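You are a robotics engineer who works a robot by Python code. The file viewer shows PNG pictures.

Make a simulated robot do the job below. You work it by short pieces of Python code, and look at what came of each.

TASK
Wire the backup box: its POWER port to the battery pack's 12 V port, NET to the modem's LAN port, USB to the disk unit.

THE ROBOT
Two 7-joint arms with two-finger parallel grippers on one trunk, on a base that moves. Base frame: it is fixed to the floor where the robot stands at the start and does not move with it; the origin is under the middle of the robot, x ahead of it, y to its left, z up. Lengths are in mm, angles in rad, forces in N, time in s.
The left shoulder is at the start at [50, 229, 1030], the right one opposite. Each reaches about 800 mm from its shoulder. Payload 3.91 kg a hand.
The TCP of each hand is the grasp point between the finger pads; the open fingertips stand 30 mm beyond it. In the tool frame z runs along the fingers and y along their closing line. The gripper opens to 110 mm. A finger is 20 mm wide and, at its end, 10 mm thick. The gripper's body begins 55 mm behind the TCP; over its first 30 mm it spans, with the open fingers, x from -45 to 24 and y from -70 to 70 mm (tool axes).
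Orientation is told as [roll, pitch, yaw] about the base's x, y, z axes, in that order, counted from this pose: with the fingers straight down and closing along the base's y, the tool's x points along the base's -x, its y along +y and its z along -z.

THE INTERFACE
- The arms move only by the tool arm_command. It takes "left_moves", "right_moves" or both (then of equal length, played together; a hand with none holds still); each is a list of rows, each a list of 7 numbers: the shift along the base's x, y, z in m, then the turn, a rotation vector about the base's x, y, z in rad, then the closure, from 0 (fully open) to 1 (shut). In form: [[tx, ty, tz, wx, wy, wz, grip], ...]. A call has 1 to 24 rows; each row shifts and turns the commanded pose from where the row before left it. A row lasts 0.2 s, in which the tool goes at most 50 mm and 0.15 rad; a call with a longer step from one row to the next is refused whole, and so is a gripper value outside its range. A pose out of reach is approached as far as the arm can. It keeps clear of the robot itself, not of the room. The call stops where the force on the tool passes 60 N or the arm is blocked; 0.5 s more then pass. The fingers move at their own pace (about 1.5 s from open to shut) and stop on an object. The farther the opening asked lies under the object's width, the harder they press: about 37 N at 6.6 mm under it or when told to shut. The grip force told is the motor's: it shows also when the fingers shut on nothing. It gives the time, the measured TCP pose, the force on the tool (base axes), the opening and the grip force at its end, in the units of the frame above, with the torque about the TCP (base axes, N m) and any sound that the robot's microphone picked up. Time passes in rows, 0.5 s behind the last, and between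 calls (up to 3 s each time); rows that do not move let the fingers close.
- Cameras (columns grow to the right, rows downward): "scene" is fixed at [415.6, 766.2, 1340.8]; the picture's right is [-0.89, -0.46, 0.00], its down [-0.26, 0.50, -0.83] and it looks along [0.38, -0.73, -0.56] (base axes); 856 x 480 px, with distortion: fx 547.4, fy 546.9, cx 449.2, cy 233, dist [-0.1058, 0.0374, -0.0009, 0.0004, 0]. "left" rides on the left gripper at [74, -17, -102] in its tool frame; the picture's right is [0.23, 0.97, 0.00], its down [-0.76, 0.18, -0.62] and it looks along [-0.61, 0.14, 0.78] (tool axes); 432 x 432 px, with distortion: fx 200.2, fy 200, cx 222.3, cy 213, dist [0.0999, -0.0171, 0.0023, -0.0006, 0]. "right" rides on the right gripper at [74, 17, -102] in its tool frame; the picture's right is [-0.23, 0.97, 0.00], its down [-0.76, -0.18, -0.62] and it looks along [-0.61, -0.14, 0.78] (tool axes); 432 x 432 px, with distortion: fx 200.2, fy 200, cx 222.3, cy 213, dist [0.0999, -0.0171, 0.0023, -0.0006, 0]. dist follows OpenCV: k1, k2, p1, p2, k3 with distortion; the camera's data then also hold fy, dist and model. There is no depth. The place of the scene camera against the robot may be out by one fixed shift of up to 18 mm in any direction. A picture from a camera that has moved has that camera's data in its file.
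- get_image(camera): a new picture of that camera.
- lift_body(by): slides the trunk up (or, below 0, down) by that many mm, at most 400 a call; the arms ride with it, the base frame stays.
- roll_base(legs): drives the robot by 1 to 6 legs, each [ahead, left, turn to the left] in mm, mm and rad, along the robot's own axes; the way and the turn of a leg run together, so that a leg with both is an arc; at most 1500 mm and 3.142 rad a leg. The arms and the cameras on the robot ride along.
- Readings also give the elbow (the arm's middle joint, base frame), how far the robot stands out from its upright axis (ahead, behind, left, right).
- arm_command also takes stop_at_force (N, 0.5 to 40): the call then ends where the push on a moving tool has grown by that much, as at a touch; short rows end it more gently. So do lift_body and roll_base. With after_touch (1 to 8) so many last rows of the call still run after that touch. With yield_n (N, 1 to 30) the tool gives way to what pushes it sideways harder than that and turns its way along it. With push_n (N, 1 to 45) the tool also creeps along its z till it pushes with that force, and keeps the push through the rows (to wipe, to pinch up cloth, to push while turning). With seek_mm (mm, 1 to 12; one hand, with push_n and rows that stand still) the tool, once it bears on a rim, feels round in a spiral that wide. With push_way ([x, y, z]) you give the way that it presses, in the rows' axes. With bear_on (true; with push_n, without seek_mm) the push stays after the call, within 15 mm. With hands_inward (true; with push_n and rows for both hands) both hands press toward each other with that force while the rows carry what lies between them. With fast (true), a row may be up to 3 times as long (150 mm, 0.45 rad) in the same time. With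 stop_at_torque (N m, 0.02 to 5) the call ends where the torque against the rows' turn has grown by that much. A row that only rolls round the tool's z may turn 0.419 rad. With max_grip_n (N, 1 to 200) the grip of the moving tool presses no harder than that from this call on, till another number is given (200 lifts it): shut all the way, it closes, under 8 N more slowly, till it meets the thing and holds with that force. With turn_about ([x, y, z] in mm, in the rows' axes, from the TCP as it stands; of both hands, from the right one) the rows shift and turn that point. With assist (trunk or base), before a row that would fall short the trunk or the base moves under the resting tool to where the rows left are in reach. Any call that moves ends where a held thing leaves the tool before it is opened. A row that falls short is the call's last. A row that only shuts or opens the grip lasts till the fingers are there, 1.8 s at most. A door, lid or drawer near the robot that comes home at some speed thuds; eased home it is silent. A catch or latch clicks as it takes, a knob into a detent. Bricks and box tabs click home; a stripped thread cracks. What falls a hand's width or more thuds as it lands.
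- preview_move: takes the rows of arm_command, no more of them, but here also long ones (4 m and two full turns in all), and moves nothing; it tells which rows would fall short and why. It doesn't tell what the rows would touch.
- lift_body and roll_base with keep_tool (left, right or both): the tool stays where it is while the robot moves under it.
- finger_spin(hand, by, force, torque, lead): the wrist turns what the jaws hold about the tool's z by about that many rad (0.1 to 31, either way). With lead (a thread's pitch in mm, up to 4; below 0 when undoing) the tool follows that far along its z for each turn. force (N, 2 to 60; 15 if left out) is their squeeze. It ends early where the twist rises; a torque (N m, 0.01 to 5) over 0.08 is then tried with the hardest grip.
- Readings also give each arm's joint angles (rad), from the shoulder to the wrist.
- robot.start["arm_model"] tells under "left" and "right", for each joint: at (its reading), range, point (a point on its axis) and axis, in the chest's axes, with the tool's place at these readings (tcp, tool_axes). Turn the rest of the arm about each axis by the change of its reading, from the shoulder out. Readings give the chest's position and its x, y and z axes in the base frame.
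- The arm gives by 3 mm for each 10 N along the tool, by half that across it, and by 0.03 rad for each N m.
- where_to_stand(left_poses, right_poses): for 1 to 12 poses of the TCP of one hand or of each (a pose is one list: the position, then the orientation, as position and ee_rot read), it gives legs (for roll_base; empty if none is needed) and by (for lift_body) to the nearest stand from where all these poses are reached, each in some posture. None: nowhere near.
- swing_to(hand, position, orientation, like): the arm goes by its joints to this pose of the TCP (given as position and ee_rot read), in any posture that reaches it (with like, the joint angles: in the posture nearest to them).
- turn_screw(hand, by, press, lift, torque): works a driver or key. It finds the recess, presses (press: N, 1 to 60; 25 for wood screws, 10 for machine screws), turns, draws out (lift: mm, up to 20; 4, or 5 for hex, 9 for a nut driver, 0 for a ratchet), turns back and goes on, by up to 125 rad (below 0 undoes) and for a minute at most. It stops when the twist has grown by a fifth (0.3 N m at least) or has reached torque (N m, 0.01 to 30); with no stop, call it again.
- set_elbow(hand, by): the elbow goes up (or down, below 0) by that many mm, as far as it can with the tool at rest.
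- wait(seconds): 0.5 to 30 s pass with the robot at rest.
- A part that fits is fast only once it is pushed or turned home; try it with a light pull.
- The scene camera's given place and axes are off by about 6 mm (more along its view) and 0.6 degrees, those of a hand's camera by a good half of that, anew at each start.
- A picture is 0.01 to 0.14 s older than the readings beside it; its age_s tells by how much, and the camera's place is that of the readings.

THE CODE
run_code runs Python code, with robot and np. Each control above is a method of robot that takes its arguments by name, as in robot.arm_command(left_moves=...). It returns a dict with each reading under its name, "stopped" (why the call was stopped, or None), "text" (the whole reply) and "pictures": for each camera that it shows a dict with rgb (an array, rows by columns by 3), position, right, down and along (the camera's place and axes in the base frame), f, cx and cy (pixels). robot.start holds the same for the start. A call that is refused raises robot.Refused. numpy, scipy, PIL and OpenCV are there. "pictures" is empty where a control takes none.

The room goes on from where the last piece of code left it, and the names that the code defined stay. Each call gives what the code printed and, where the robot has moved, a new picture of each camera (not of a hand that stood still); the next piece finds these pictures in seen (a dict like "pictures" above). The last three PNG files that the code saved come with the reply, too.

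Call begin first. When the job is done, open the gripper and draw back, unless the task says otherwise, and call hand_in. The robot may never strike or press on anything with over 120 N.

Request:
begin()

```text
The code runs in /workdir/runs/start0.
time: 0.0
left_position: [313.6, 474.1, 840.8]
left_ee_rot: [0.0, -0.001, -0.002]
left_force: [-0.4, 0.7, -0.2]
left_ft_torque: [0.01, -0.01, -0.02]
left_grip_width: 110.2
left_finger_force: 0.1
left_joint angles: [0.74, 1.794, -0.866, 2.012, 1.674, -1.401, 0.271]
left_elbow: [23.4, 535.1, 1077.4]
right_position: [330.0, -120.6, 876.0]
right_ee_rot: [0.001, -0.001, -0.001]
right_force: [0.4, 0.7, -0.1]
right_ft_torque: [-0.03, 0.02, -0.01]
right_grip_width: 110.2
right_finger_force: 0.2
right_joint angles: [1.187, 0.609, -1.028, 2.234, -1.637, 2.007, -1.616]
right_elbow: [300.4, -393.1, 943.5]
trunk travel left (down, up): [-250.0, 253.0]
robot x, y, heading: [0.1, 3.9, 0.002]
stands out: [376.0, 295.0, 594.0, 462.0]
chest position: [-0.4, -0.6, 1029.7]
chest axes: [[1.0, 0.0, 0.0], [0.0, 1.0, 0.0], [0.0, 0.0, 1.0]]
at 0 s; pictures: scene, right, left
```

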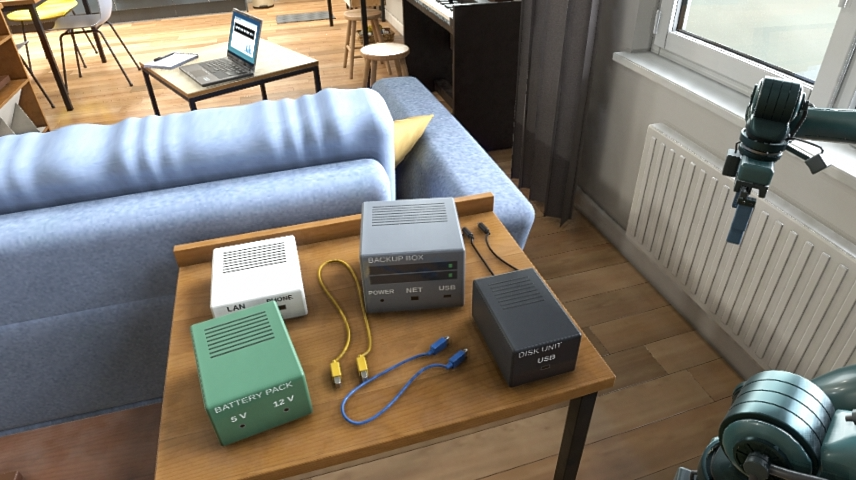

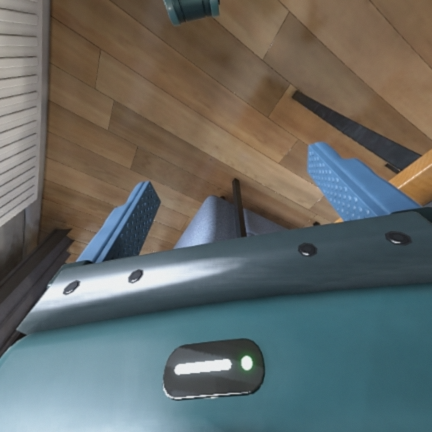

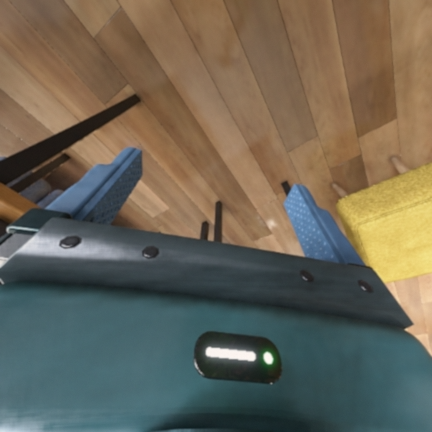

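```python
import cv2, json
from PIL import Image
st = robot.start
print(st.keys())
for k,v in st['pictures'].items():
    print(k, {a:(b if a!='rgb' else b.shape) for a,b in v.items()})
print(st['arm_model'])
im = st['pictures']['scene']['rgb']
Image.fromarray(im[170:480,140:640]).resize((1500,930),Image.LANCZOS).save('a.png')
```

```text
dict_keys(['stopped', 'text', 'time', 'left_position', 'left_ee_rot', 'left_force', 'left_ft_torque', 'left_grip_width', 'left_finger_force', 'left_joint angles', 'left_elbow', 'right_position', 'right_ee_rot', 'right_force', 'right_ft_torque', 'right_grip_width', 'right_finger_force', 'right_joint angles', 'right_elbow', 'trunk travel left (down, up)', 'robot x, y, heading', 'stands out', 'chest position', 'chest axes', 'pictures', 'arm_model'])
scene {'position': array([ 415.6,  766.2, 1340.8]), 'right': array([-0.8884, -0.4591,  0.    ]), 'down': array([-0.2579,  0.4991, -0.8273]), 'along': array([ 0.3798, -0.735 , -0.5618]), 'f': 547.4, 'cx': 449.2, 'cy': 233.0, 'fy': 546.9, 'dist': array([-0.1058,  0.0374, -0.0009,  0.0004,  0.    ]), 'model': 'radial', 'age_s': 0.122, 'rgb': (480, 856, 3)}
right {'position': array([ 256.4, -103.9,  977.5]), 'right': array([ 0.2263,  0.974 , -0.0013]), 'down': array([ 0.7625, -0.1763,  0.6225]), 'along': array([ 0.6061, -0.1418, -0.7826]), 'f': 200.2, 'cx': 222.3, 'cy': 213.0, 'fy': 200.0, 'dist': array([ 0.0999, -0.0171,  0.0023, -0.0006,  0.    ]), 'model': 'radial', 'age_s': 0.101, 'rgb': (432, 432, 3)}
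left {'position': array([240.3, 457.3, 941.2]), 'right': array([-0.2251,  0.9743,  0.001 ]), 'down': array([0.7613, 0.1752, 0.6243]), 'along': array([ 0.6082,  0.1413, -0.7811]), 'f': 200.2, 'cx': 222.3, 'cy': 213.0, 'fy': 200.0, 'dist': array([ 0.0999, -0.0171,  0.0023, -0.0006,  0.    ]), 'model': 'radial', 'age_s': 0.116, 'rgb': (432, 432, 3)}
{'left': {'at': [0.74089, 1.79402, -0.86481, 2.01167, 1.67307, -1.40098, 0.2707], 'range': [[-1.15192, 2.96706], [-0.40143, 2.56563], [-2.56563, 2.56563], [0.03491, 2.51327], [-2.86234, 2.86234], [-2.00713, 2.00713], [-3.00197, 3.00197]], 'point': [[50.0, 164.6, 0.0], [50.0, 229.0, 0.0], [36.1, 319.7, 15.2], [23.3, 534.7, 48.4], [120.1, 528.4, 34.2], [313.8, 474.6, -0.2], [313.8, 474.6, -55.2]], 'axis': [[0.0, -1.0, 0.0], [0.7379, 0.0, 0.6749], [0.1494, -0.9752, -0.1634], [-0.1346, 0.1436, -0.9804], [-0.9496, 0.2638, 0.169], [-0.2677, -0.9635, -0.0002], [0.0, -0.0002, 1.0]], 'slides': [False, False, False, False, False, False, False], 'tcp': [313.8, 474.6, -190.2], 'tool_axes': [[-1.0, 0.0003, 0.0], [0.0003, 1.0, 0.0002], [0.0, 0.0002, -1.0]]}, 'right': {'at': [1.18682, 0.60825, -1.02852, 2.23437, -1.63747, 2.00643, -1.61617], 'range': [[-1.15192, 2.96706], [-0.40143, 2.56563], [-2.56563, 2.56563], [0.03491, 2.51327], [-2.86234, 2.86234], [-2.00713, 2.00713], [-3.00197, 3.00197]], 'point': [[50.0, -164.6, 0.0], [50.0, -229.0, 0.0], [120.8, -282.1, -28.6], [298.8, -392.1, -89.4], [322.7, -305.5, -50.1], [331.1, -120.7, 36.0], [331.1, -120.7, -19.0]], 'axis': [[0.0, -1.0, 0.0], [-0.3746, 0.0, -0.9272], [0.7609, -0.5715, -0.3074], [0.0474, -0.4235, 0.9047], [0.0411, 0.9058, 0.4218], [-0.999, 0.0454, 0.0], [0.0, -0.0001, -1.0]], 'slides': [False, False, False, False, False, False, False], 'tcp': [331.1, -120.7, -154.0], 'tool_axes':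 [[-1.0, 0.0001, 0.0], [0.0001, 1.0, -0.0001], [0.0, -0.0001, -1.0]]}}
at 0 s; pictures: a.png
```

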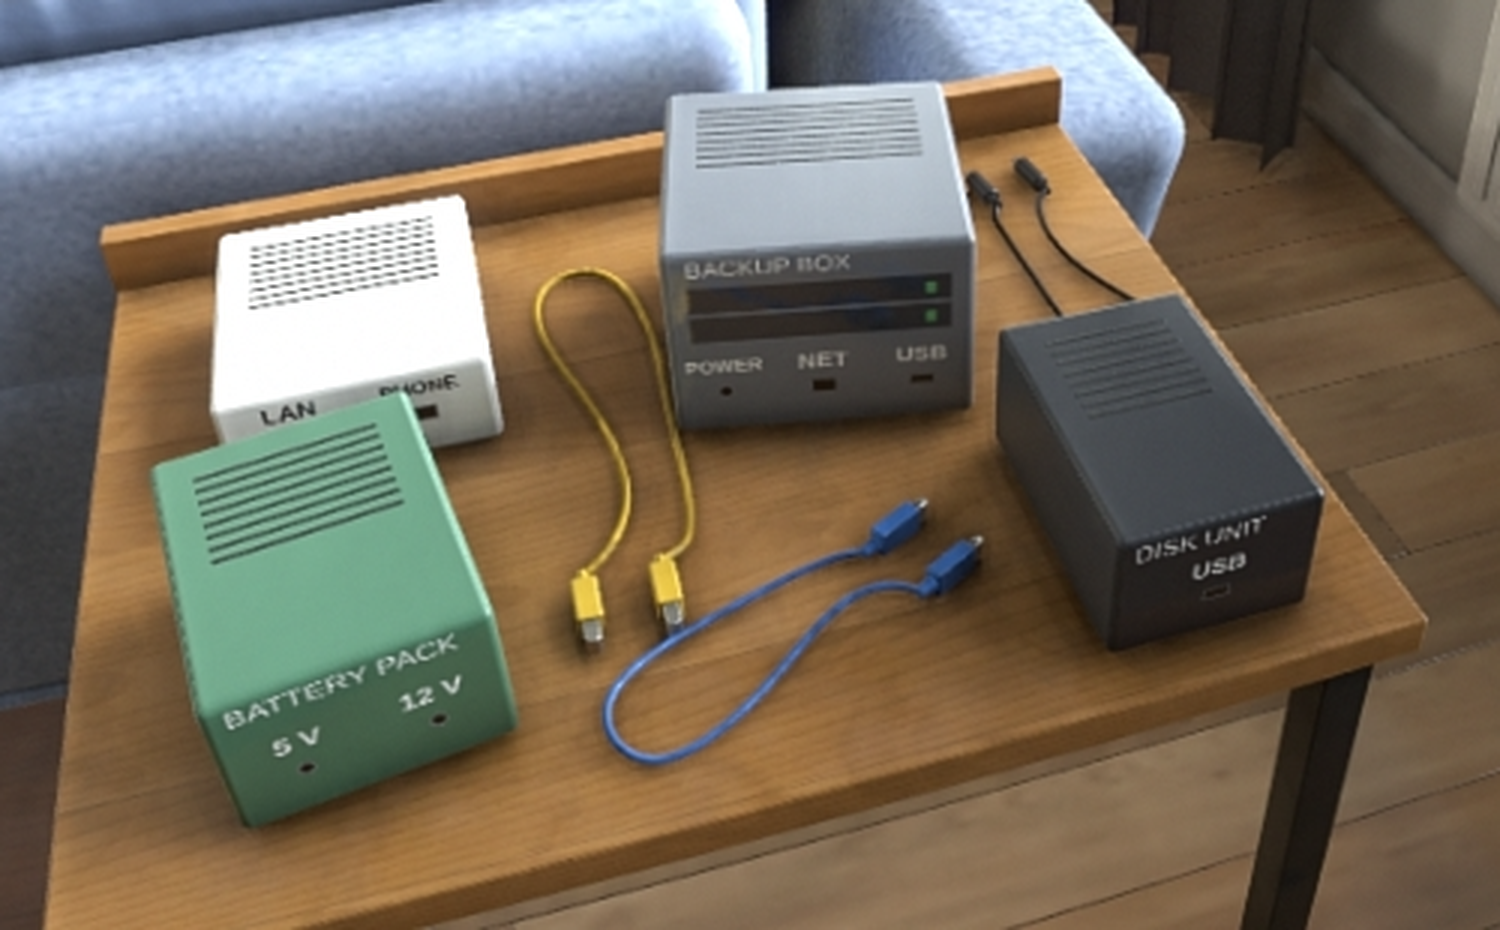

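```python
from scipy.spatial.transform import Rotation as Rot
np.set_printoptions(precision=3, suppress=True, linewidth=150)
def camK(c): return np.array([[c['f'],0,c['cx']],[0,c.get('fy',c['f']),c['cy']],[0,0,1.]])
def camR(c):
    M=np.array([c['right'],c['down'],c['along']],float).T
    u,s,vt=np.linalg.svd(M); return u@vt
def ray(c,uv):
    p=cv2.undistortPointsIter(np.array([[uv]],float),camK(c),np.array(c['dist'],float),None,None,(3,100,1e-9))[0,0]
    d=camR(c)@np.array([p[0],p[1],1.]); return np.array(c['position'],float), d/np.linalg.norm(d)
def onz(c,uv,z):
    o,d=ray(c,uv); return o+d*(z-o[2])/d[2]
def onplane(c,uv,p0,n):
    o,d=ray(c,uv); return o+d*np.dot(np.array(p0)-o,n)/np.dot(d,n)
def proj(c,P):
    P=np.atleast_2d(np.array(P,float)); Q=(P-np.array(c['position']))@camR(c)
    return cv2.projectPoints(Q,np.zeros(3),np.zeros(3),camK(c),np.array(c['dist'],float))[0][:,0]
def tri(obs):
    A=np.zeros((3,3));b=np.zeros(3)
    for c,uv in obs:
        o,d=ray(c,uv);M=np.eye(3)-np.outer(d,d);A+=M;b+=M@o
    P=np.linalg.solve(A,b)
    return P,[np.round(proj(c,P)[0]-np.array(uv),1) for c,uv in obs]
S0=st['pictures']['scene'];L0=st['pictures']['left'];R0=st['pictures']['right']
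print('leg foot R',onz(R0,(294,93),0)); print('leg foot L',onz(L0,(138,98),0))
for z in (600,650,700,750,800):
    print(z,[onz(S0,p,z) for p in [(614,378),(493,211),(179,267),(156,478)]], onz(S0,(585,398),z-30))
```

```text
leg foot R [464.163 149.422   0.   ]
leg foot L [472.371 165.448   0.   ]
600 [array([451.677,  67.072, 600.   ]), array([ 862.814, -343.709,  600.   ]), array([1395.762,  199.361,  600.   ]), array([1005.983,  577.917,  600.   ])] [488.116 106.925 570.   ]
650 [array([449.242, 114.259, 650.   ]), array([ 832.629, -268.796,  650.   ]), array([1329.606,  237.62 ,  650.   ]), array([966.135, 590.625, 650.   ])] [483.412 149.691 620.   ]
700 [array([446.807, 161.446, 700.   ]), array([ 802.445, -193.883,  700.   ]), array([1263.451,  275.878,  700.   ]), array([926.287, 603.333, 700.   ])] [478.708 192.457 670.   ]
750 [array([444.372, 208.634, 750.   ]), array([ 772.26, -118.97,  750.  ]), array([1197.295,  314.137,  750.   ]), array([886.44 , 616.041, 750.   ])] [474.004 235.222 720.   ]
800 [array([441.937, 255.821, 800.   ]), array([742.076, -44.058, 800.   ]), array([1131.139,  352.396,  800.   ]), array([846.592, 628.749, 800.   ])] [469.3   277.988 770.   ]
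at 0 s; pictures: none, as the robot has not moved
```

```python
print('yellow legs',onz(L0,(333,184),0),onz(L0,(394,157),0), 'other leg',onz(L0,(284,182),0),onz(L0,(219,202),0),onz(L0,(205,222),0))
print('cam foot in L',proj(L0,[415,766,0]))
def E(p): return (140+(p[0]+.5)/3-.5,170+(p[1]+.5)/3-.5)
pts={'bb_bl':(680,430),'bb_br':(971,407),'bat_bl':(247,826),'bat_br':(517,728),'disk_bl':(1112,650),'disk_br':(1303,598),'disk_back':(997,445),'modem_br':(503,433),
'y1':(590,610),'y2':(668,595),'b1':(897,530),'b2':(952,568),'k1':(983,190),'k2':(1030,175),'yloop':(585,272),'bloop':(650,762)}
for k,p in pts.items(): print(k,onz(S0,E(p),650))
Image.fromarray(L0['rgb']).resize((864,864),Image.LANCZOS).save('a.png')
Image.fromarray(R0['rgb']).resize((864,864),Image.LANCZOS).save('b.png')
```

```text
yellow legs [ 650.887 1151.178    0.   ] [ 463.246 1335.415    0.   ] other leg [693.826 899.187   0.   ] [898.142 590.722   0.   ] [1067.263  538.63    -0.   ]
cam foot in L [[282.677 120.337]]
bb_bl [897.787 168.125 650.   ]
bb_br [747.525  65.904 650.   ]
bat_bl [924.047 505.286 650.   ]
bat_br [844.534 394.606 650.   ]
disk_bl [594.834 206.223 650.   ]
disk_br [514.149 124.657 650.   ]
disk_back [718.096  89.842 650.   ]
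modem_br [993.708 221.995 650.   ]
y1 [859.146 312.486 650.   ]
y2 [827.425 283.239 650.   ]
b1 [738.619 180.783 650.   ]
b2 [697.291 192.502 650.   ]
k1 [ 846.425 -156.251  650.   ]
k2 [ 823.533 -190.916  650.   ]
yloop [1049.505   64.027  650.   ]
bloop [772.37  379.398 650.   ]
at 0 s; pictures: a.png, b.png
```

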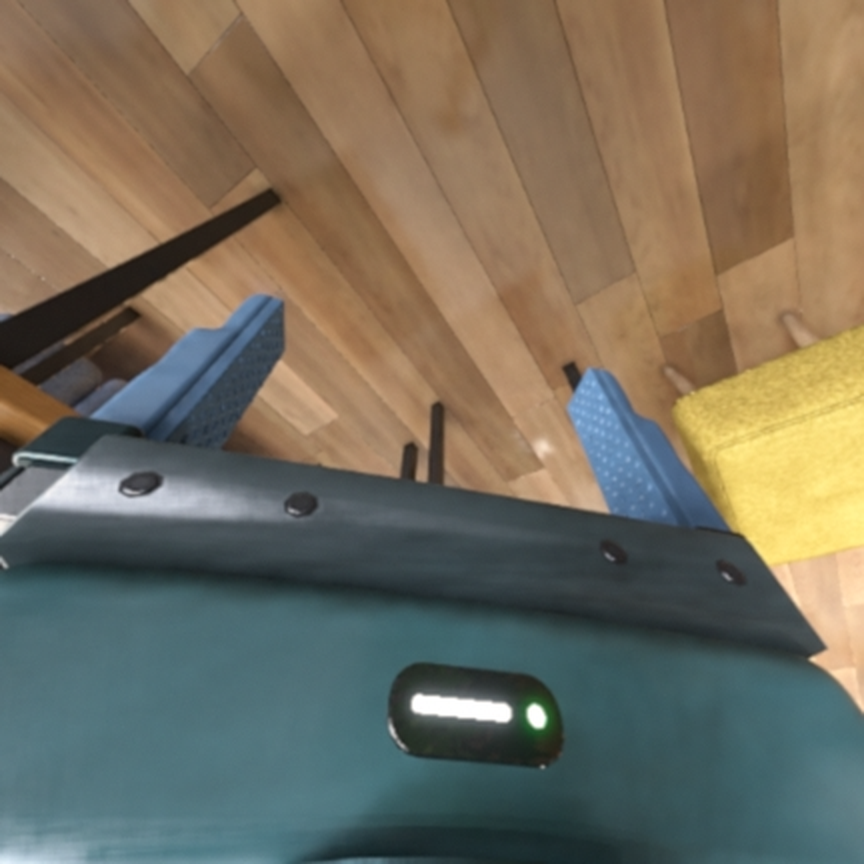

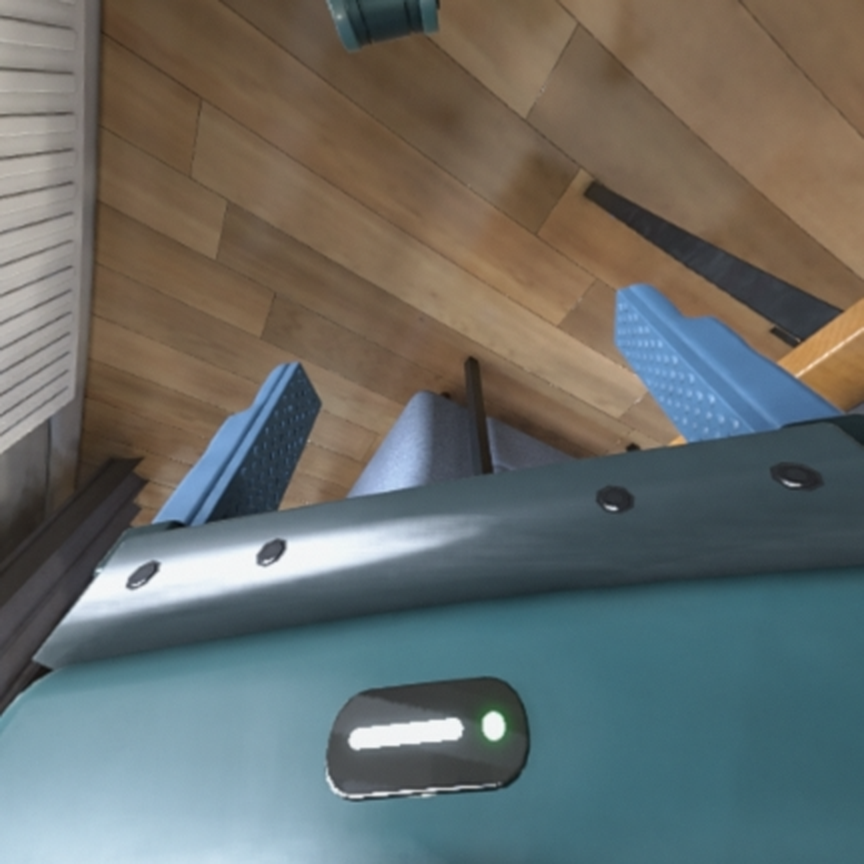

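```python
R0m=np.diag([-1.,1,-1])
def rpy2R(r): return Rot.from_euler('xyz',r).as_matrix()@R0m
def R2rpy(R): return Rot.from_matrix(R@R0m).as_euler('xyz')
state={'r':st}
grip={'left':0.,'right':0.}
def upd(r):
    state['r']=r; return r
def pose(h):
    r=state['r']; return np.array(r[h+'_position'],float), rpy2R(r[h+'_ee_rot'])
def brief(r,h=None):
    for hh in ([h] if h else ['left','right']):
        print(hh,'t',r['time'],'p',r[hh+'_position'],'rot',r[hh+'_ee_rot'],'F',r[hh+'_force'],'T',r[hh+'_ft_torque'],'w',r[hh+'_grip_width'],'ff',r[hh+'_finger_force'],'stop',r['stopped'])
def mkrows(h,p,R,g=None,step=40,rstep=0.12,nmin=1):
    p0,Rc=pose(h)
    d=np.array(p,float)-p0 if p is not None else np.zeros(3)
    w=Rot.from_matrix(R@Rc.T).as_rotvec() if R is not None else np.zeros(3)
    n=int(max(nmin,np.ceil(np.linalg.norm(d)/step),np.ceil(np.linalg.norm(w)/rstep)))
    g=grip[h] if g is None else g
    return [list(map(float,list(d/n/1000)+list(w/n)+[g])) for i in range(n)]
def cmd(h,rows,**kw):
    r=upd(robot.arm_command(**{h+'_moves':rows},**kw)); grip[h]=rows[-1][6]; return r
def move(h,p,R=None,g=None,step=40,rstep=0.12,nmin=1,quiet=False,**kw):
    rows=mkrows(h,p,R,g,step,rstep,nmin)
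    for i in range(0,len(rows),24):
        r=cmd(h,rows[i:i+24],**kw)
        if r['stopped']: break
    if not quiet: brief(r,h)
    return r
def preview(h,p,R):
    return robot.preview_move(**{h+'_moves':mkrows(h,p,R,step=100,rstep=0.3)})['text']
def save(c,name,box=None,s=2):
    im=c['rgb']
    if box: im=im[box[1]:box[3],box[0]:box[2]]
    Image.fromarray(im).resize((int(im.shape[1]*s),int(im.shape[0]*s)),Image.BICUBIC).save(name)
print(preview('left',[330,474,1000],rpy2R([0,-0.5,0.6])))
r=move('left',[330,474,1000],rpy2R([0,-0.5,0.6]))
print(r['text'])
```

```text
every row is in reach
left t 2.0 p [329.9, 474.2, 998.6] rot [-0.003, -0.496, 0.606] F [-0.5, 1.0, 0.0] T [-0.04, -0.03, 0.02] w 110.2 ff 0.0 stop None
time: 2.0
left_position: [329.9, 474.2, 998.6]
left_ee_rot: [-0.003, -0.496, 0.606]
left_force: [-0.5, 1.0, 0.0]
left_ft_torque: [-0.04, -0.03, 0.02]
left_grip_width: 110.2
left_finger_force: 0.0
left_joint angles: [0.873, 1.977, -0.541, 2.194, 1.59, -1.429, 0.988]
left_elbow: [-24.9, 517.2, 1117.4]
right_position: [330.0, -120.6, 876.1]
right_ee_rot: [0.001, -0.001, -0.001]
right_force: [0.5, -0.1, -1.2]
right_ft_torque: [0.03, 0.04, 0.01]
right_grip_width: 110.2
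right_finger_force: 0.0
right_joint angles: [1.187, 0.607, -1.028, 2.234, -1.637, 2.007, -1.616]
right_elbow: [300.4, -393.1, 943.5]
left joints allow a turn about the tool's z of: [3.84, -1.92]
trunk travel left (down, up): [-250.0, 253.0]
robot x, y, heading: [0.1, 3.9, 0.002]
stands out: [386.0, 295.0, 586.0, 462.0]
chest position: [-0.4, -0.6, 1029.7]
chest axes: [[1.0, 0.0, 0.0], [0.0, 1.0, 0.0], [0.0, 0.0, 1.0]]
at 2 s; pictures: scene, left
```

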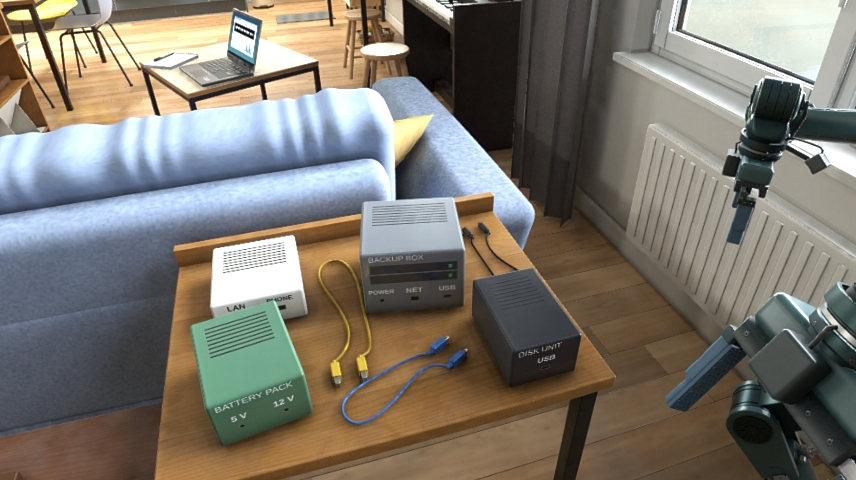

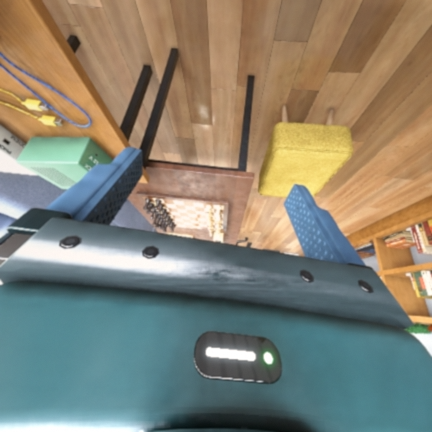

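```python
L1=seen['left']
r=move('left',[300,474,1000],rpy2R([0,-0.35,1.9]))
L2=r['pictures']['left']; save(L2,'a.png')
print([onz(L1,p,0) for p in [(175,49),(148,66),(251,76),(284,106),(331,108),(73,37)]])
```

```text
left t 4.7 p [300.9, 473.9, 1001.1] rot [0.001, -0.352, 1.899] F [0.3, 0.1, 0.4] T [0.0, 0.02, 0.05] w 110.2 ff 0.1 stop None
Traceback (most recent call last):
  File "code5", line 4, in <module>
    L2=r['pictures']['left']; save(L2,'a.png')
       ~~~~~~~~~~~~~^^^^^^^^
KeyError: 'left'
at 5 s; pictures: scene, left
```

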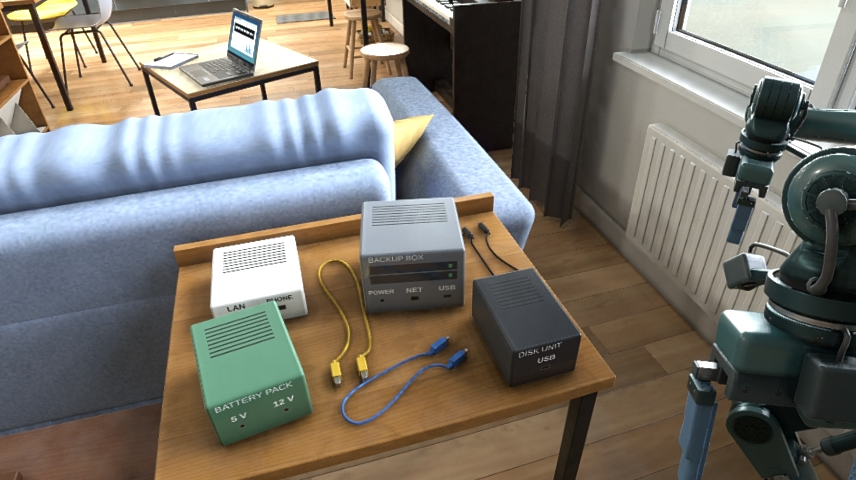

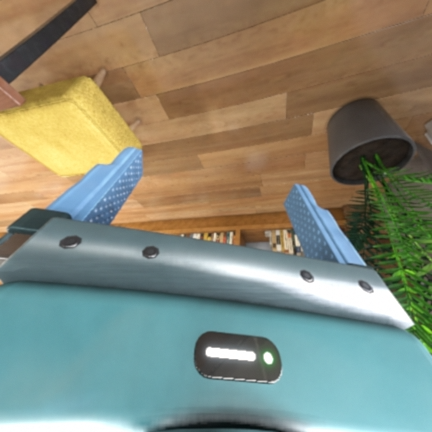

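```python
L2=seen['left']
print([onz(L1,p,0) for p in [(175,49),(148,66),(251,76),(284,106),(331,108),(73,37)]])
print('pot',[onz(L2,p,0) for p in [(330,120),(350,100),(375,99)]], onz(L2,(352,200),600), onz(L2,(365,160),500))
print('wall',[onz(R0,p,0) for p in [(48,10),(46,100),(42,200)]])
print('wheel',[onz(R0,p,50) for p in [(175,25),(218,15)]])
def snap(c): 
    r=robot.get_image(camera=c); return r['pictures'][c]
x=robot.get_image(camera='left'); print(x.keys(), x['text'])
```

```text
[array([894.982, 586.699,   0.   ]), array([1065.358,  539.336,    0.   ]), array([694.591, 901.872,   0.   ]), array([ 648.719, 1151.179,    0.   ]), array([ 466.117, 1324.826,    0.   ]), array([1229.057,  263.97 ,    0.   ])]
pot [array([-444.653,  715.533,    0.   ]), array([-428.47 ,  602.763,    0.   ]), array([-520.719,  541.765,    0.   ])] [-340.263  680.993  600.   ] [-300.601  590.348  500.   ]
wall [array([  58.952, -641.71 ,    0.   ]), array([ 274.031, -848.143,    0.   ]), array([  693.442, -1241.616,     0.   ])]
wheel [array([ 175.012, -244.175,   50.   ]), array([ 184.25 , -102.087,   50.   ])]
dict_keys(['stopped', 'text', 'taken', 'pictures']) taken
at 5 s; pictures: none, as the robot has not moved
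```

```python
r=move('left',[350,300,950],rpy2R([0,-0.2,0.0]))
r=upd(robot.lift_body(by=80)); print(r['stands out'], r['right_position'])
r=upd(robot.roll_base(legs=[[60,350,0],[0,0,-0.785],[30,320,0]]))
print(r['text'])
```

```text
left t 8.2 p [350.3, 300.7, 949.0] rot [0.008, -0.202, -0.014] F [0.3, 0.7, 0.0] T [-0.02, 0.01, -0.01] w 110.2 ff 0.1 stop None
[382.0, 295.0, 579.0, 462.0] [331.5, -121.2, 954.0]
time: 18.3
left_position: [766.3, 522.5, 1029.4]
left_ee_rot: [-0.002, -0.199, -0.789]
left_force: [0.0, -0.4, 0.0]
left_ft_torque: [-0.01, -0.01, 0.01]
left_grip_width: 110.2
left_finger_force: 0.1
left_joint angles: [-0.192, 2.011, 0.429, 2.278, 1.888, -1.312, 0.836]
left_elbow: [730.2, 848.0, 1244.2]
right_position: [456.8, 236.8, 956.4]
right_ee_rot: [0.001, 0.0, -0.781]
right_force: [1.1, 1.2, -0.5]
right_ft_torque: [-0.01, 0.0, -0.02]
right_grip_width: 110.2
right_finger_force: 0.1
right_joint angles: [1.19, 0.607, -1.03, 2.234, -1.635, 2.007, -1.614]
right_elbow: [241.2, 64.0, 1020.4]
trunk travel left (down, up): [-329.0, 174.0]
robot x, y, heading: [305.4, 555.3, -0.779]
stands out: [382.0, 295.0, 580.0, 461.0]
chest position: [306.4, 555.8, 1108.9]
chest axes: [[0.7099, -0.7043, 0.0002], [0.7043, 0.7099, -0.0004], [0.0001, 0.0004, 1.0]]
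at 18 s; pictures: scene, right, left
```

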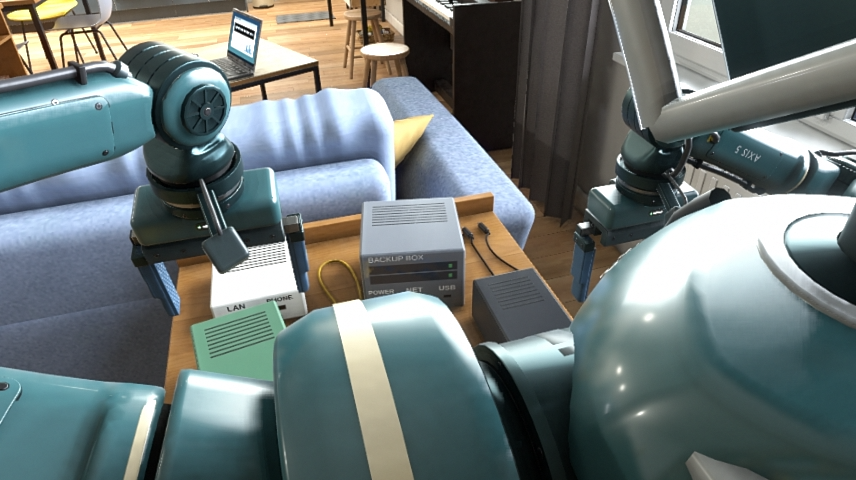

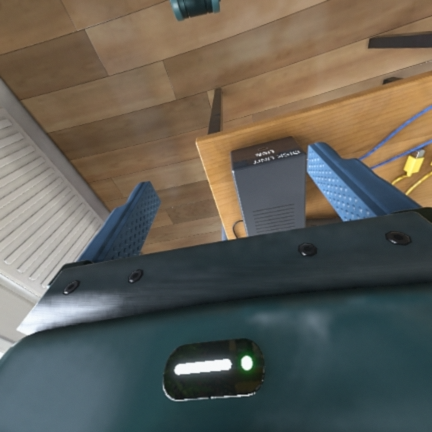

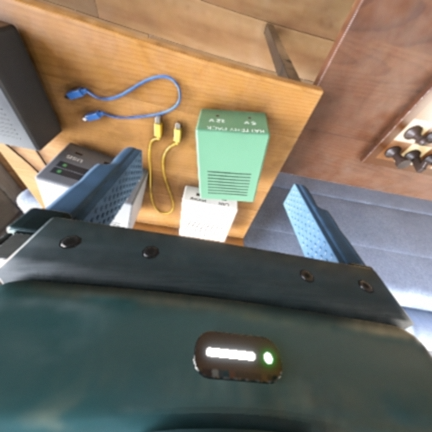

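```python
Y0=-np.pi/4
RT=Rot.from_euler('z',Y0).as_matrix(); A0=np.array([449.,114,0])
def W(v,u=None,z=None):
    p=np.array(v,float) if u is None else np.array([v,u,z],float); return A0+RT@p
def T(p): return RT.T@(np.array(p,float)-A0)
def ori(tilt,yaw=0,roll=0): return rpy2R([np.radians(roll),-np.radians(tilt),Y0+np.radians(yaw)])
L3=seen['left'];R3=seen['right']
pics={}
def look(h,name,s=2.5,box=(0,0,432,270)):
    c=snap(h); c['tcp']=pose(h); c['hand']=h; pics[name]=c; 
    show(c,name+'.png',box,s); return c
def show(c,fn,box=(0,0,432,270),s=2.5):
    im=c['rgb'][box[1]:box[3],box[0]:box[2]]
    Image.fromarray(im).resize((int(im.shape[1]*s),int(im.shape[0]*s)),Image.BICUBIC).save(fn)
for k,p in pts.items(): print(k,T(onz(S0,E(p),650)))
print(T(pose('left')[0]),T(pose('right')[0]))
print(preview('right',W(60,230,900),ori(10)))
r=move('right',W(60,230,900),ori(10))
c=look('right','r1')
```

```text
bb_bl [279.068 355.612 650.   ]
bb_br [245.098 177.08  650.   ]
bat_bl [ 59.228 612.59  650.   ]
bat_br [ 81.266 478.103 650.   ]
disk_bl [ 37.909 168.332 650.   ]
disk_br [ 38.532  53.603 650.   ]
disk_back [207.362 173.197 650.   ]
modem_br [308.803 461.531 650.   ]
y1 [149.666 430.368 650.   ]
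y2 [147.917 387.257 650.   ]
b1 [157.569 252.014 650.   ]
b2 [120.059 231.078 650.   ]
k1 [472.118  89.925 650.   ]
k2 [480.442  49.227 650.   ]
yloop [459.958 389.285 650.   ]
bloop [ 40.992 416.322 650.   ]
[ -64.488  513.218 1029.4  ] [-81.317  92.348 956.4  ]
every row is in reach
right t 20.0 p [653.8, 235.3, 899.3] rot [-0.003, -0.172, -0.785] F [0.1, 0.2, -0.5] T [-0.01, 0.01, 0.02] w 110.2 ff 0.0 stop None
at 20 s; pictures: scene, right, r1.png
```

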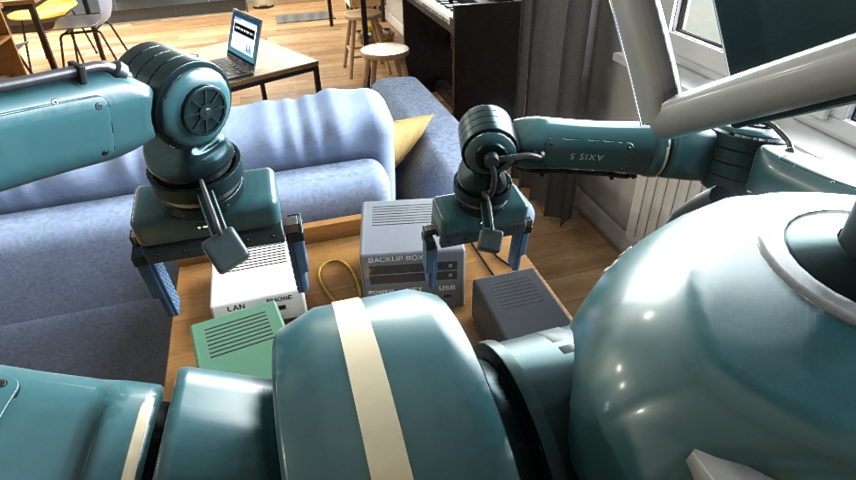

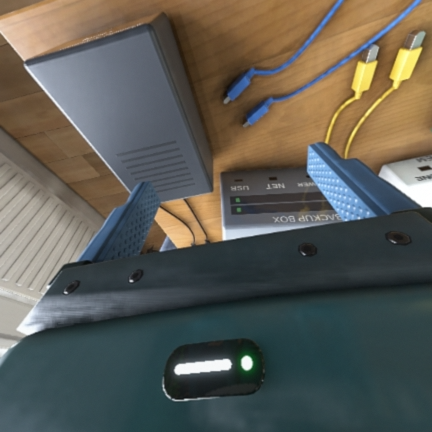

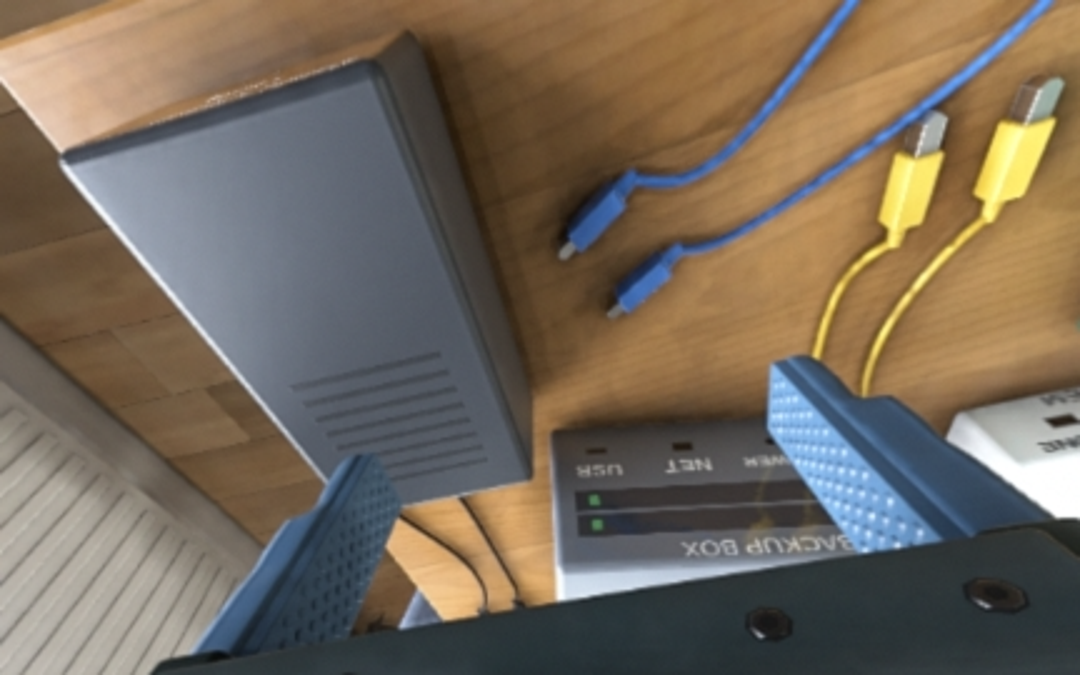

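```python
def Z(p,s=2.5,o=(0,0)): return (o[0]+(p[0]+.5)/s-.5,o[1]+(p[1]+.5)/s-.5)
r1=pics['r1']
for n,a,b in [('bbUSB',(921,378),(597,451)),('bbNET',(824,384),(682,446)),('bb_br',(971,407),(553,431)),('bb_tr',(975,240),(557,572)),('disk_tfl',(1115,545),(375,62)),('disk_tfr',(1323,490),(60,158)),('disk_tbl',(1000,330),(532,480)),('phone',(427,412),(1060,421)),('b1tip',(925,502),(612,314)),('b2tip',(980,540),(564,255))]:
    P,e=tri([(S0,E(a)),(r1,Z(b))]); print(n,T(P),e)
r=move('right',W(330,70,880),ori(0))
c=look('right','r2')
```

```text
bbUSB [148.86  238.343 767.311] [array([0.9, 0.8]), array([1. , 0.9])]
bbNET [167.753 286.363 757.913] [array([1.3, 1.8]), array([1.4, 2. ])]
bb_br [142.103 213.899 747.533] [array([-0., -0.]), array([-0., -0.])]
bb_tr [137.187 214.248 858.151] [array([0.6, 2.2]), array([0.7, 3.2])]
disk_tfl [-19.277 202.228 798.544] [array([-0.4,  0.1]), array([-0.9, -0. ])]
disk_tfr [-16.927  98.605 794.24 ] [array([-2.5,  2.4]), array([-6.4,  3.3])]
disk_tbl [107.03  211.263 827.025] [array([0.4, 0.2]), array([0.6, 0.3])]
phone [219.543 495.412 745.899] [array([1. , 3.1]), array([1.4, 3.5])]
b1tip [ 87.253 256.97  740.937] [array([0.2, 0.1]), array([0.2, 0.1])]
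b2tip [ 56.875 238.789 738.144] [array([-0.5, -0.1]), array([-0.6, -0.2])]
right t 22.0 p [706.8, 28.9, 885.0] rot [0.002, -0.055, -0.784] F [0.1, 0.0, -0.4] T [0.01, 0.01, -0.01] w 110.2 ff 0.1 stop None
at 22 s; pictures: scene, right, r2.png
```

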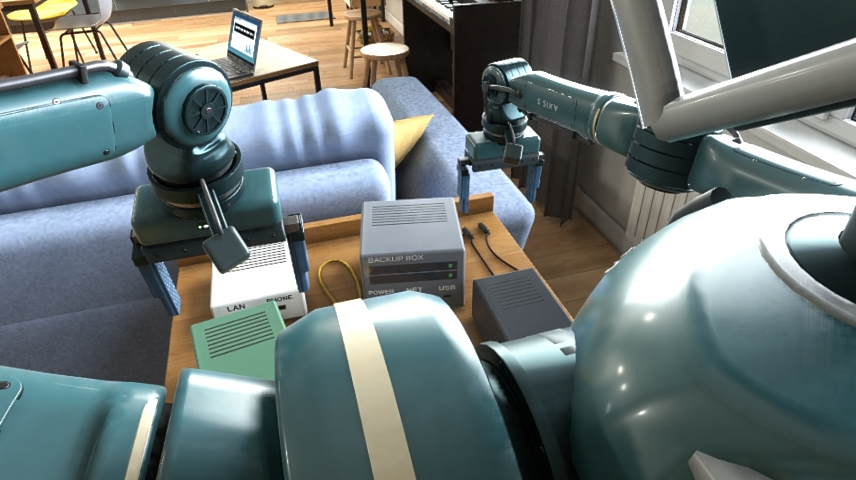

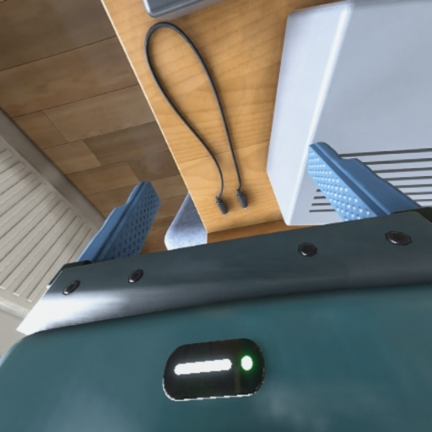

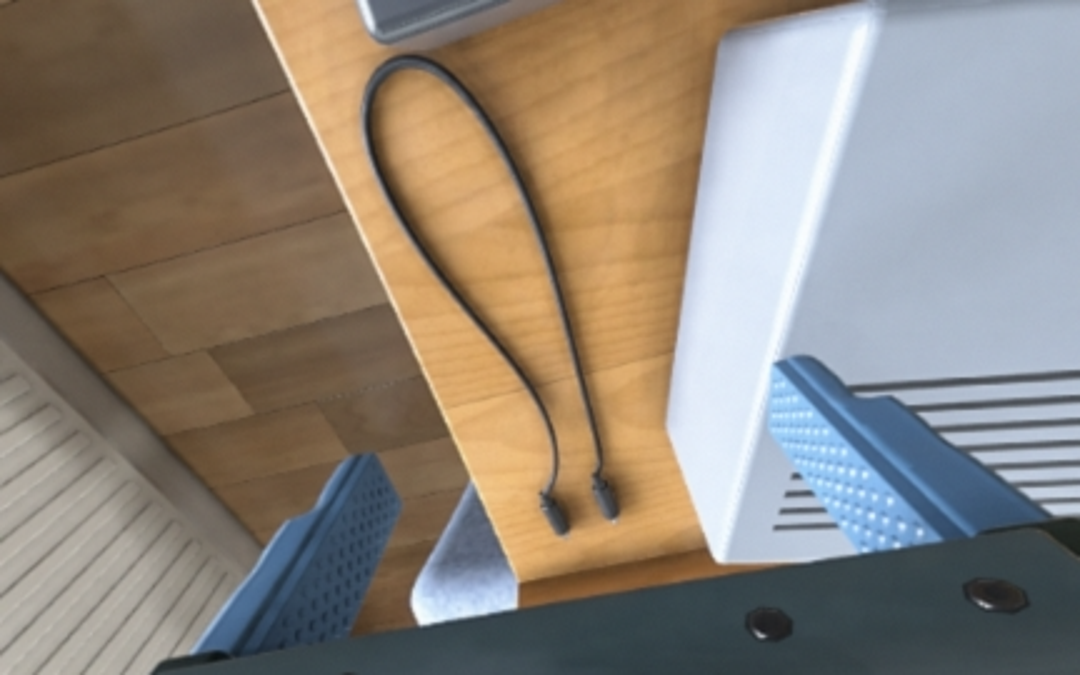

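```python
print(state['r']['text'])
r2=pics['r2']
P,e=tri([(S0,(614,378)),(R3,(196,138))]); print('corner',T(P),e)
for n,obs in [('y1tip',[(S0,E((593,640))),(r1,Z((1040,85))),(L3,(177,122))]),('k1',[(S0,E((983,190))),(r2,Z((606,500)))]),('k2',[(S0,E((1030,175))),(r2,Z((555,513)))]),
  ('backcorner',[(S0,E((1060,125))),(r2,Z((518,580)))]),('bb_tbr',[(S0,E((940,83))),(r2,Z((718,560)))]),('bb_tfr',[(S0,E((975,240))),(r1,Z((557,572))),(r2,Z((872,5)))]),('bb_br',[(S0,E((971,407))),(r1,Z((553,431))),(r2,Z((722,38)))])]:
    P,e=tri(obs); print(n,T(P),e)
d=np.abs(seen['scene']['rgb'].astype(int)-S0['rgb']).sum(2)
a=S0['rgb'][190:300,340:540];b=seen['scene']['rgb'][190:300,340:540]
Image.fromarray(np.vstack([a,b])).resize((1000,1100),Image.BICUBIC).save('a.png')
```

```text
time: 22.0
left_position: [766.1, 522.0, 1029.6]
left_ee_rot: [-0.001, -0.199, -0.789]
left_force: [0.6, 0.5, 0.1]
left_ft_torque: [0.01, 0.0, 0.01]
left_grip_width: 110.2
left_finger_force: 0.0
left_joint angles: [-0.194, 2.011, 0.429, 2.278, 1.888, -1.312, 0.836]
left_elbow: [733.0, 847.3, 1241.0]
right_position: [706.8, 28.9, 885.0]
right_ee_rot: [0.002, -0.055, -0.784]
right_force: [0.1, 0.0, -0.4]
right_ft_torque: [0.01, 0.01, -0.01]
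right_grip_width: 110.2
right_finger_force: 0.1
right_joint angles: [1.499, -0.154, -1.374, 0.148, -1.801, 1.477, -2.84]
right_elbow: [441.6, 193.1, 1091.6]
right hand out of reach, approached as far as the arm can: row 6 (row 6: the arm is stretched; short by 24.0 mm and 0.017 rad)
right joints allow a turn about the tool's z of: [5.76, -0.175]
trunk travel left (down, up): [-329.0, 174.0]
robot x, y, heading: [305.3, 555.1, -0.779]
stands out: [697.0, 295.0, 579.0, 295.0]
chest position: [307.4, 555.9, 1109.8]
chest axes: [[0.7099, -0.7043, 0.0], [0.7043, 0.7099, 0.0], [0.0, 0.0, 1.0]]
corner [-56.575  46.584 726.624] [array([2.4, 1. ]), array([1.9, 1.3])]
y1tip [ 56.848 432.522 721.023] [array([0.8, 4.2]), array([3.5, 2.4]), array([-1.4,  1.3])]
k1 [367.172 128.154 725.854] [array([-0., -0.]), array([-0.1, -0. ])]
k2 [365.444  94.973 731.966] [array([0.2, 0.1]), array([0.3, 0.1])]
backcorner [419.716  53.342 731.859] [array([-0.3, -0.1]), array([-0.4, -0.2])]
bb_tbr [320.702 172.412 840.168] [array([0.7, 1.1]), array([1.4, 1.9])]
bb_tfr [172.248 204.32  830.978] [array([-1. ,  2.5]), array([-1.6,  3.1]), array([ 1.1, -0.9])]
bb_br [172.665 204.75  713.241] [array([-1.1,  2.6]), array([-1.8,  3.2]), array([ 1.6, -2.4])]
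at 22 s; pictures: a.png
```

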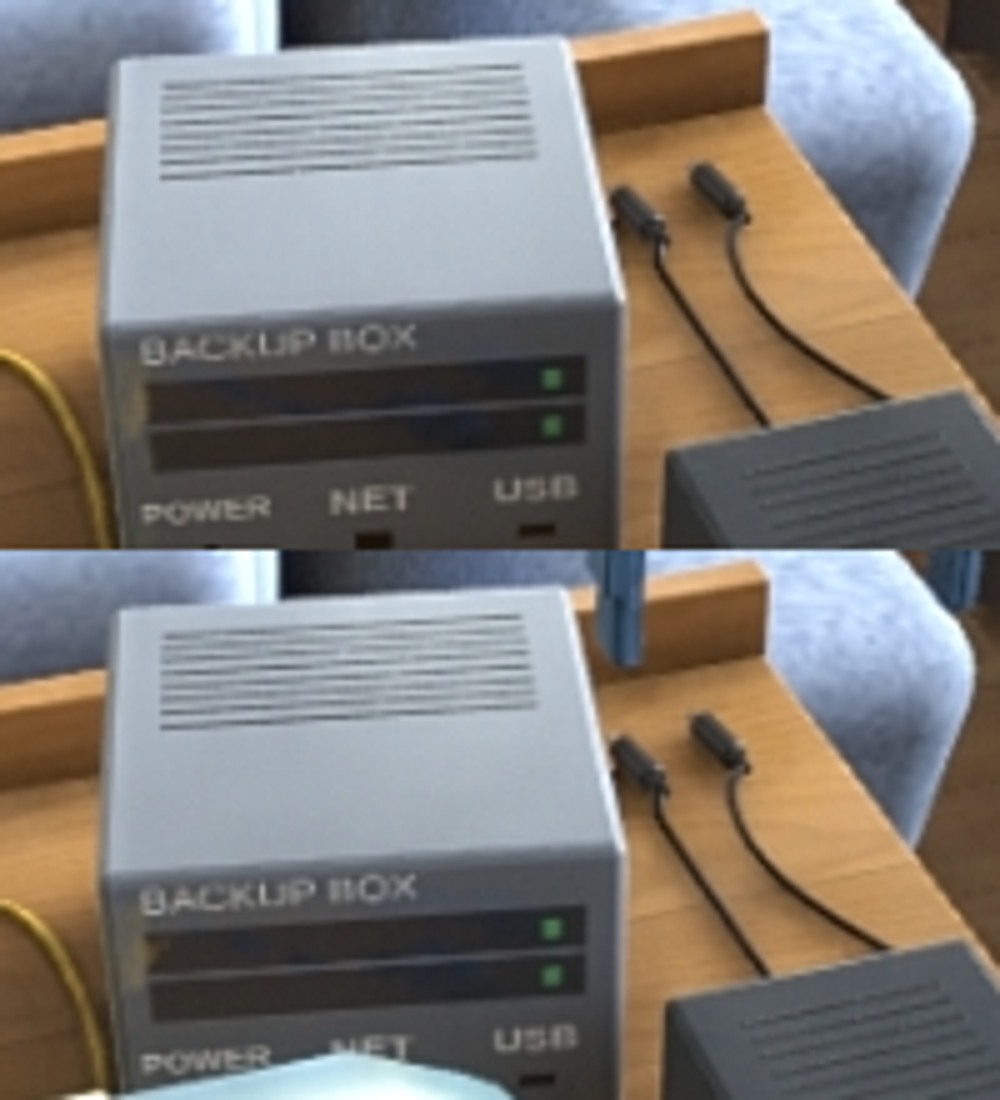

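```python
for k,p in pts.items(): print(k,T(onz(S0,E(p),722)))
for k,p in {'bat_tfl':(203,713),'bat_tfr':(490,612),'bat_tbl':(153,467),'bat_tbr':(405,390)}.items(): print(k,[T(onz(S0,E(p),z)) for z in (800,815)])
r=move('right',W(230,122,920),ori(5))
r=move('right',W(60,300,900),ori(0))
c=look('right','r3')
r=move('right',W(60,340,820),ori(0))
c=look('right','r4')
```

```text
bb_bl [199.453 364.153 722.   ]
bb_br [169.024 204.229 722.   ]
bat_bl [  2.527 594.347 722.   ]
bat_br [ 22.268 473.877 722.   ]
disk_bl [-16.571 196.392 722.   ]
disk_br [-16.013  93.621 722.   ]
disk_back [135.221 200.75  722.   ]
modem_br [226.089 459.032 722.   ]
y1 [ 83.538 431.118 722.   ]
y2 [ 81.971 392.499 722.   ]
b1 [ 90.618 271.352 722.   ]
b2 [ 57.017 252.598 722.   ]
k1 [372.382 126.158 722.   ]
k2 [379.839  89.701 722.   ]
yloop [361.489 394.316 722.   ]
bloop [-13.809 418.535 722.   ]
bat_tfl [array([  1.805, 592.803, 800.   ]), array([-11.692, 588.497, 815.   ])]
bat_tfr [array([ 23.224, 473.571, 800.   ]), array([  9.133, 472.572, 815.   ])]
bat_tbl [array([161.173, 622.06 , 800.   ]), array([143.256, 616.943, 815.   ])]
bat_tbr [array([183.182, 500.799, 800.   ]), array([164.655, 499.045, 815.   ])]
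right t 22.9 p [699.5, 38.4, 920.2] rot [0.001, -0.09, -0.786] F [0.3, 0.8, -0.3] T [-0.02, 0.01, 0.0] w 110.2 ff 0.2 stop None
right t 24.8 p [701.2, 281.5, 902.6] rot [-0.008, 0.002, -0.79] F [0.2, 0.3, -0.8] T [-0.01, 0.03, 0.01] w 110.2 ff 0.0 stop None
right t 25.9 p [733.2, 313.3, 819.5] rot [0.001, 0.001, -0.78] F [-0.7, 0.1, 0.2] T [-0.02, -0.01, 0.0] w 110.2 ff 0.1 stop None
at 26 s; pictures: scene, right, r3.png, r4.png
```

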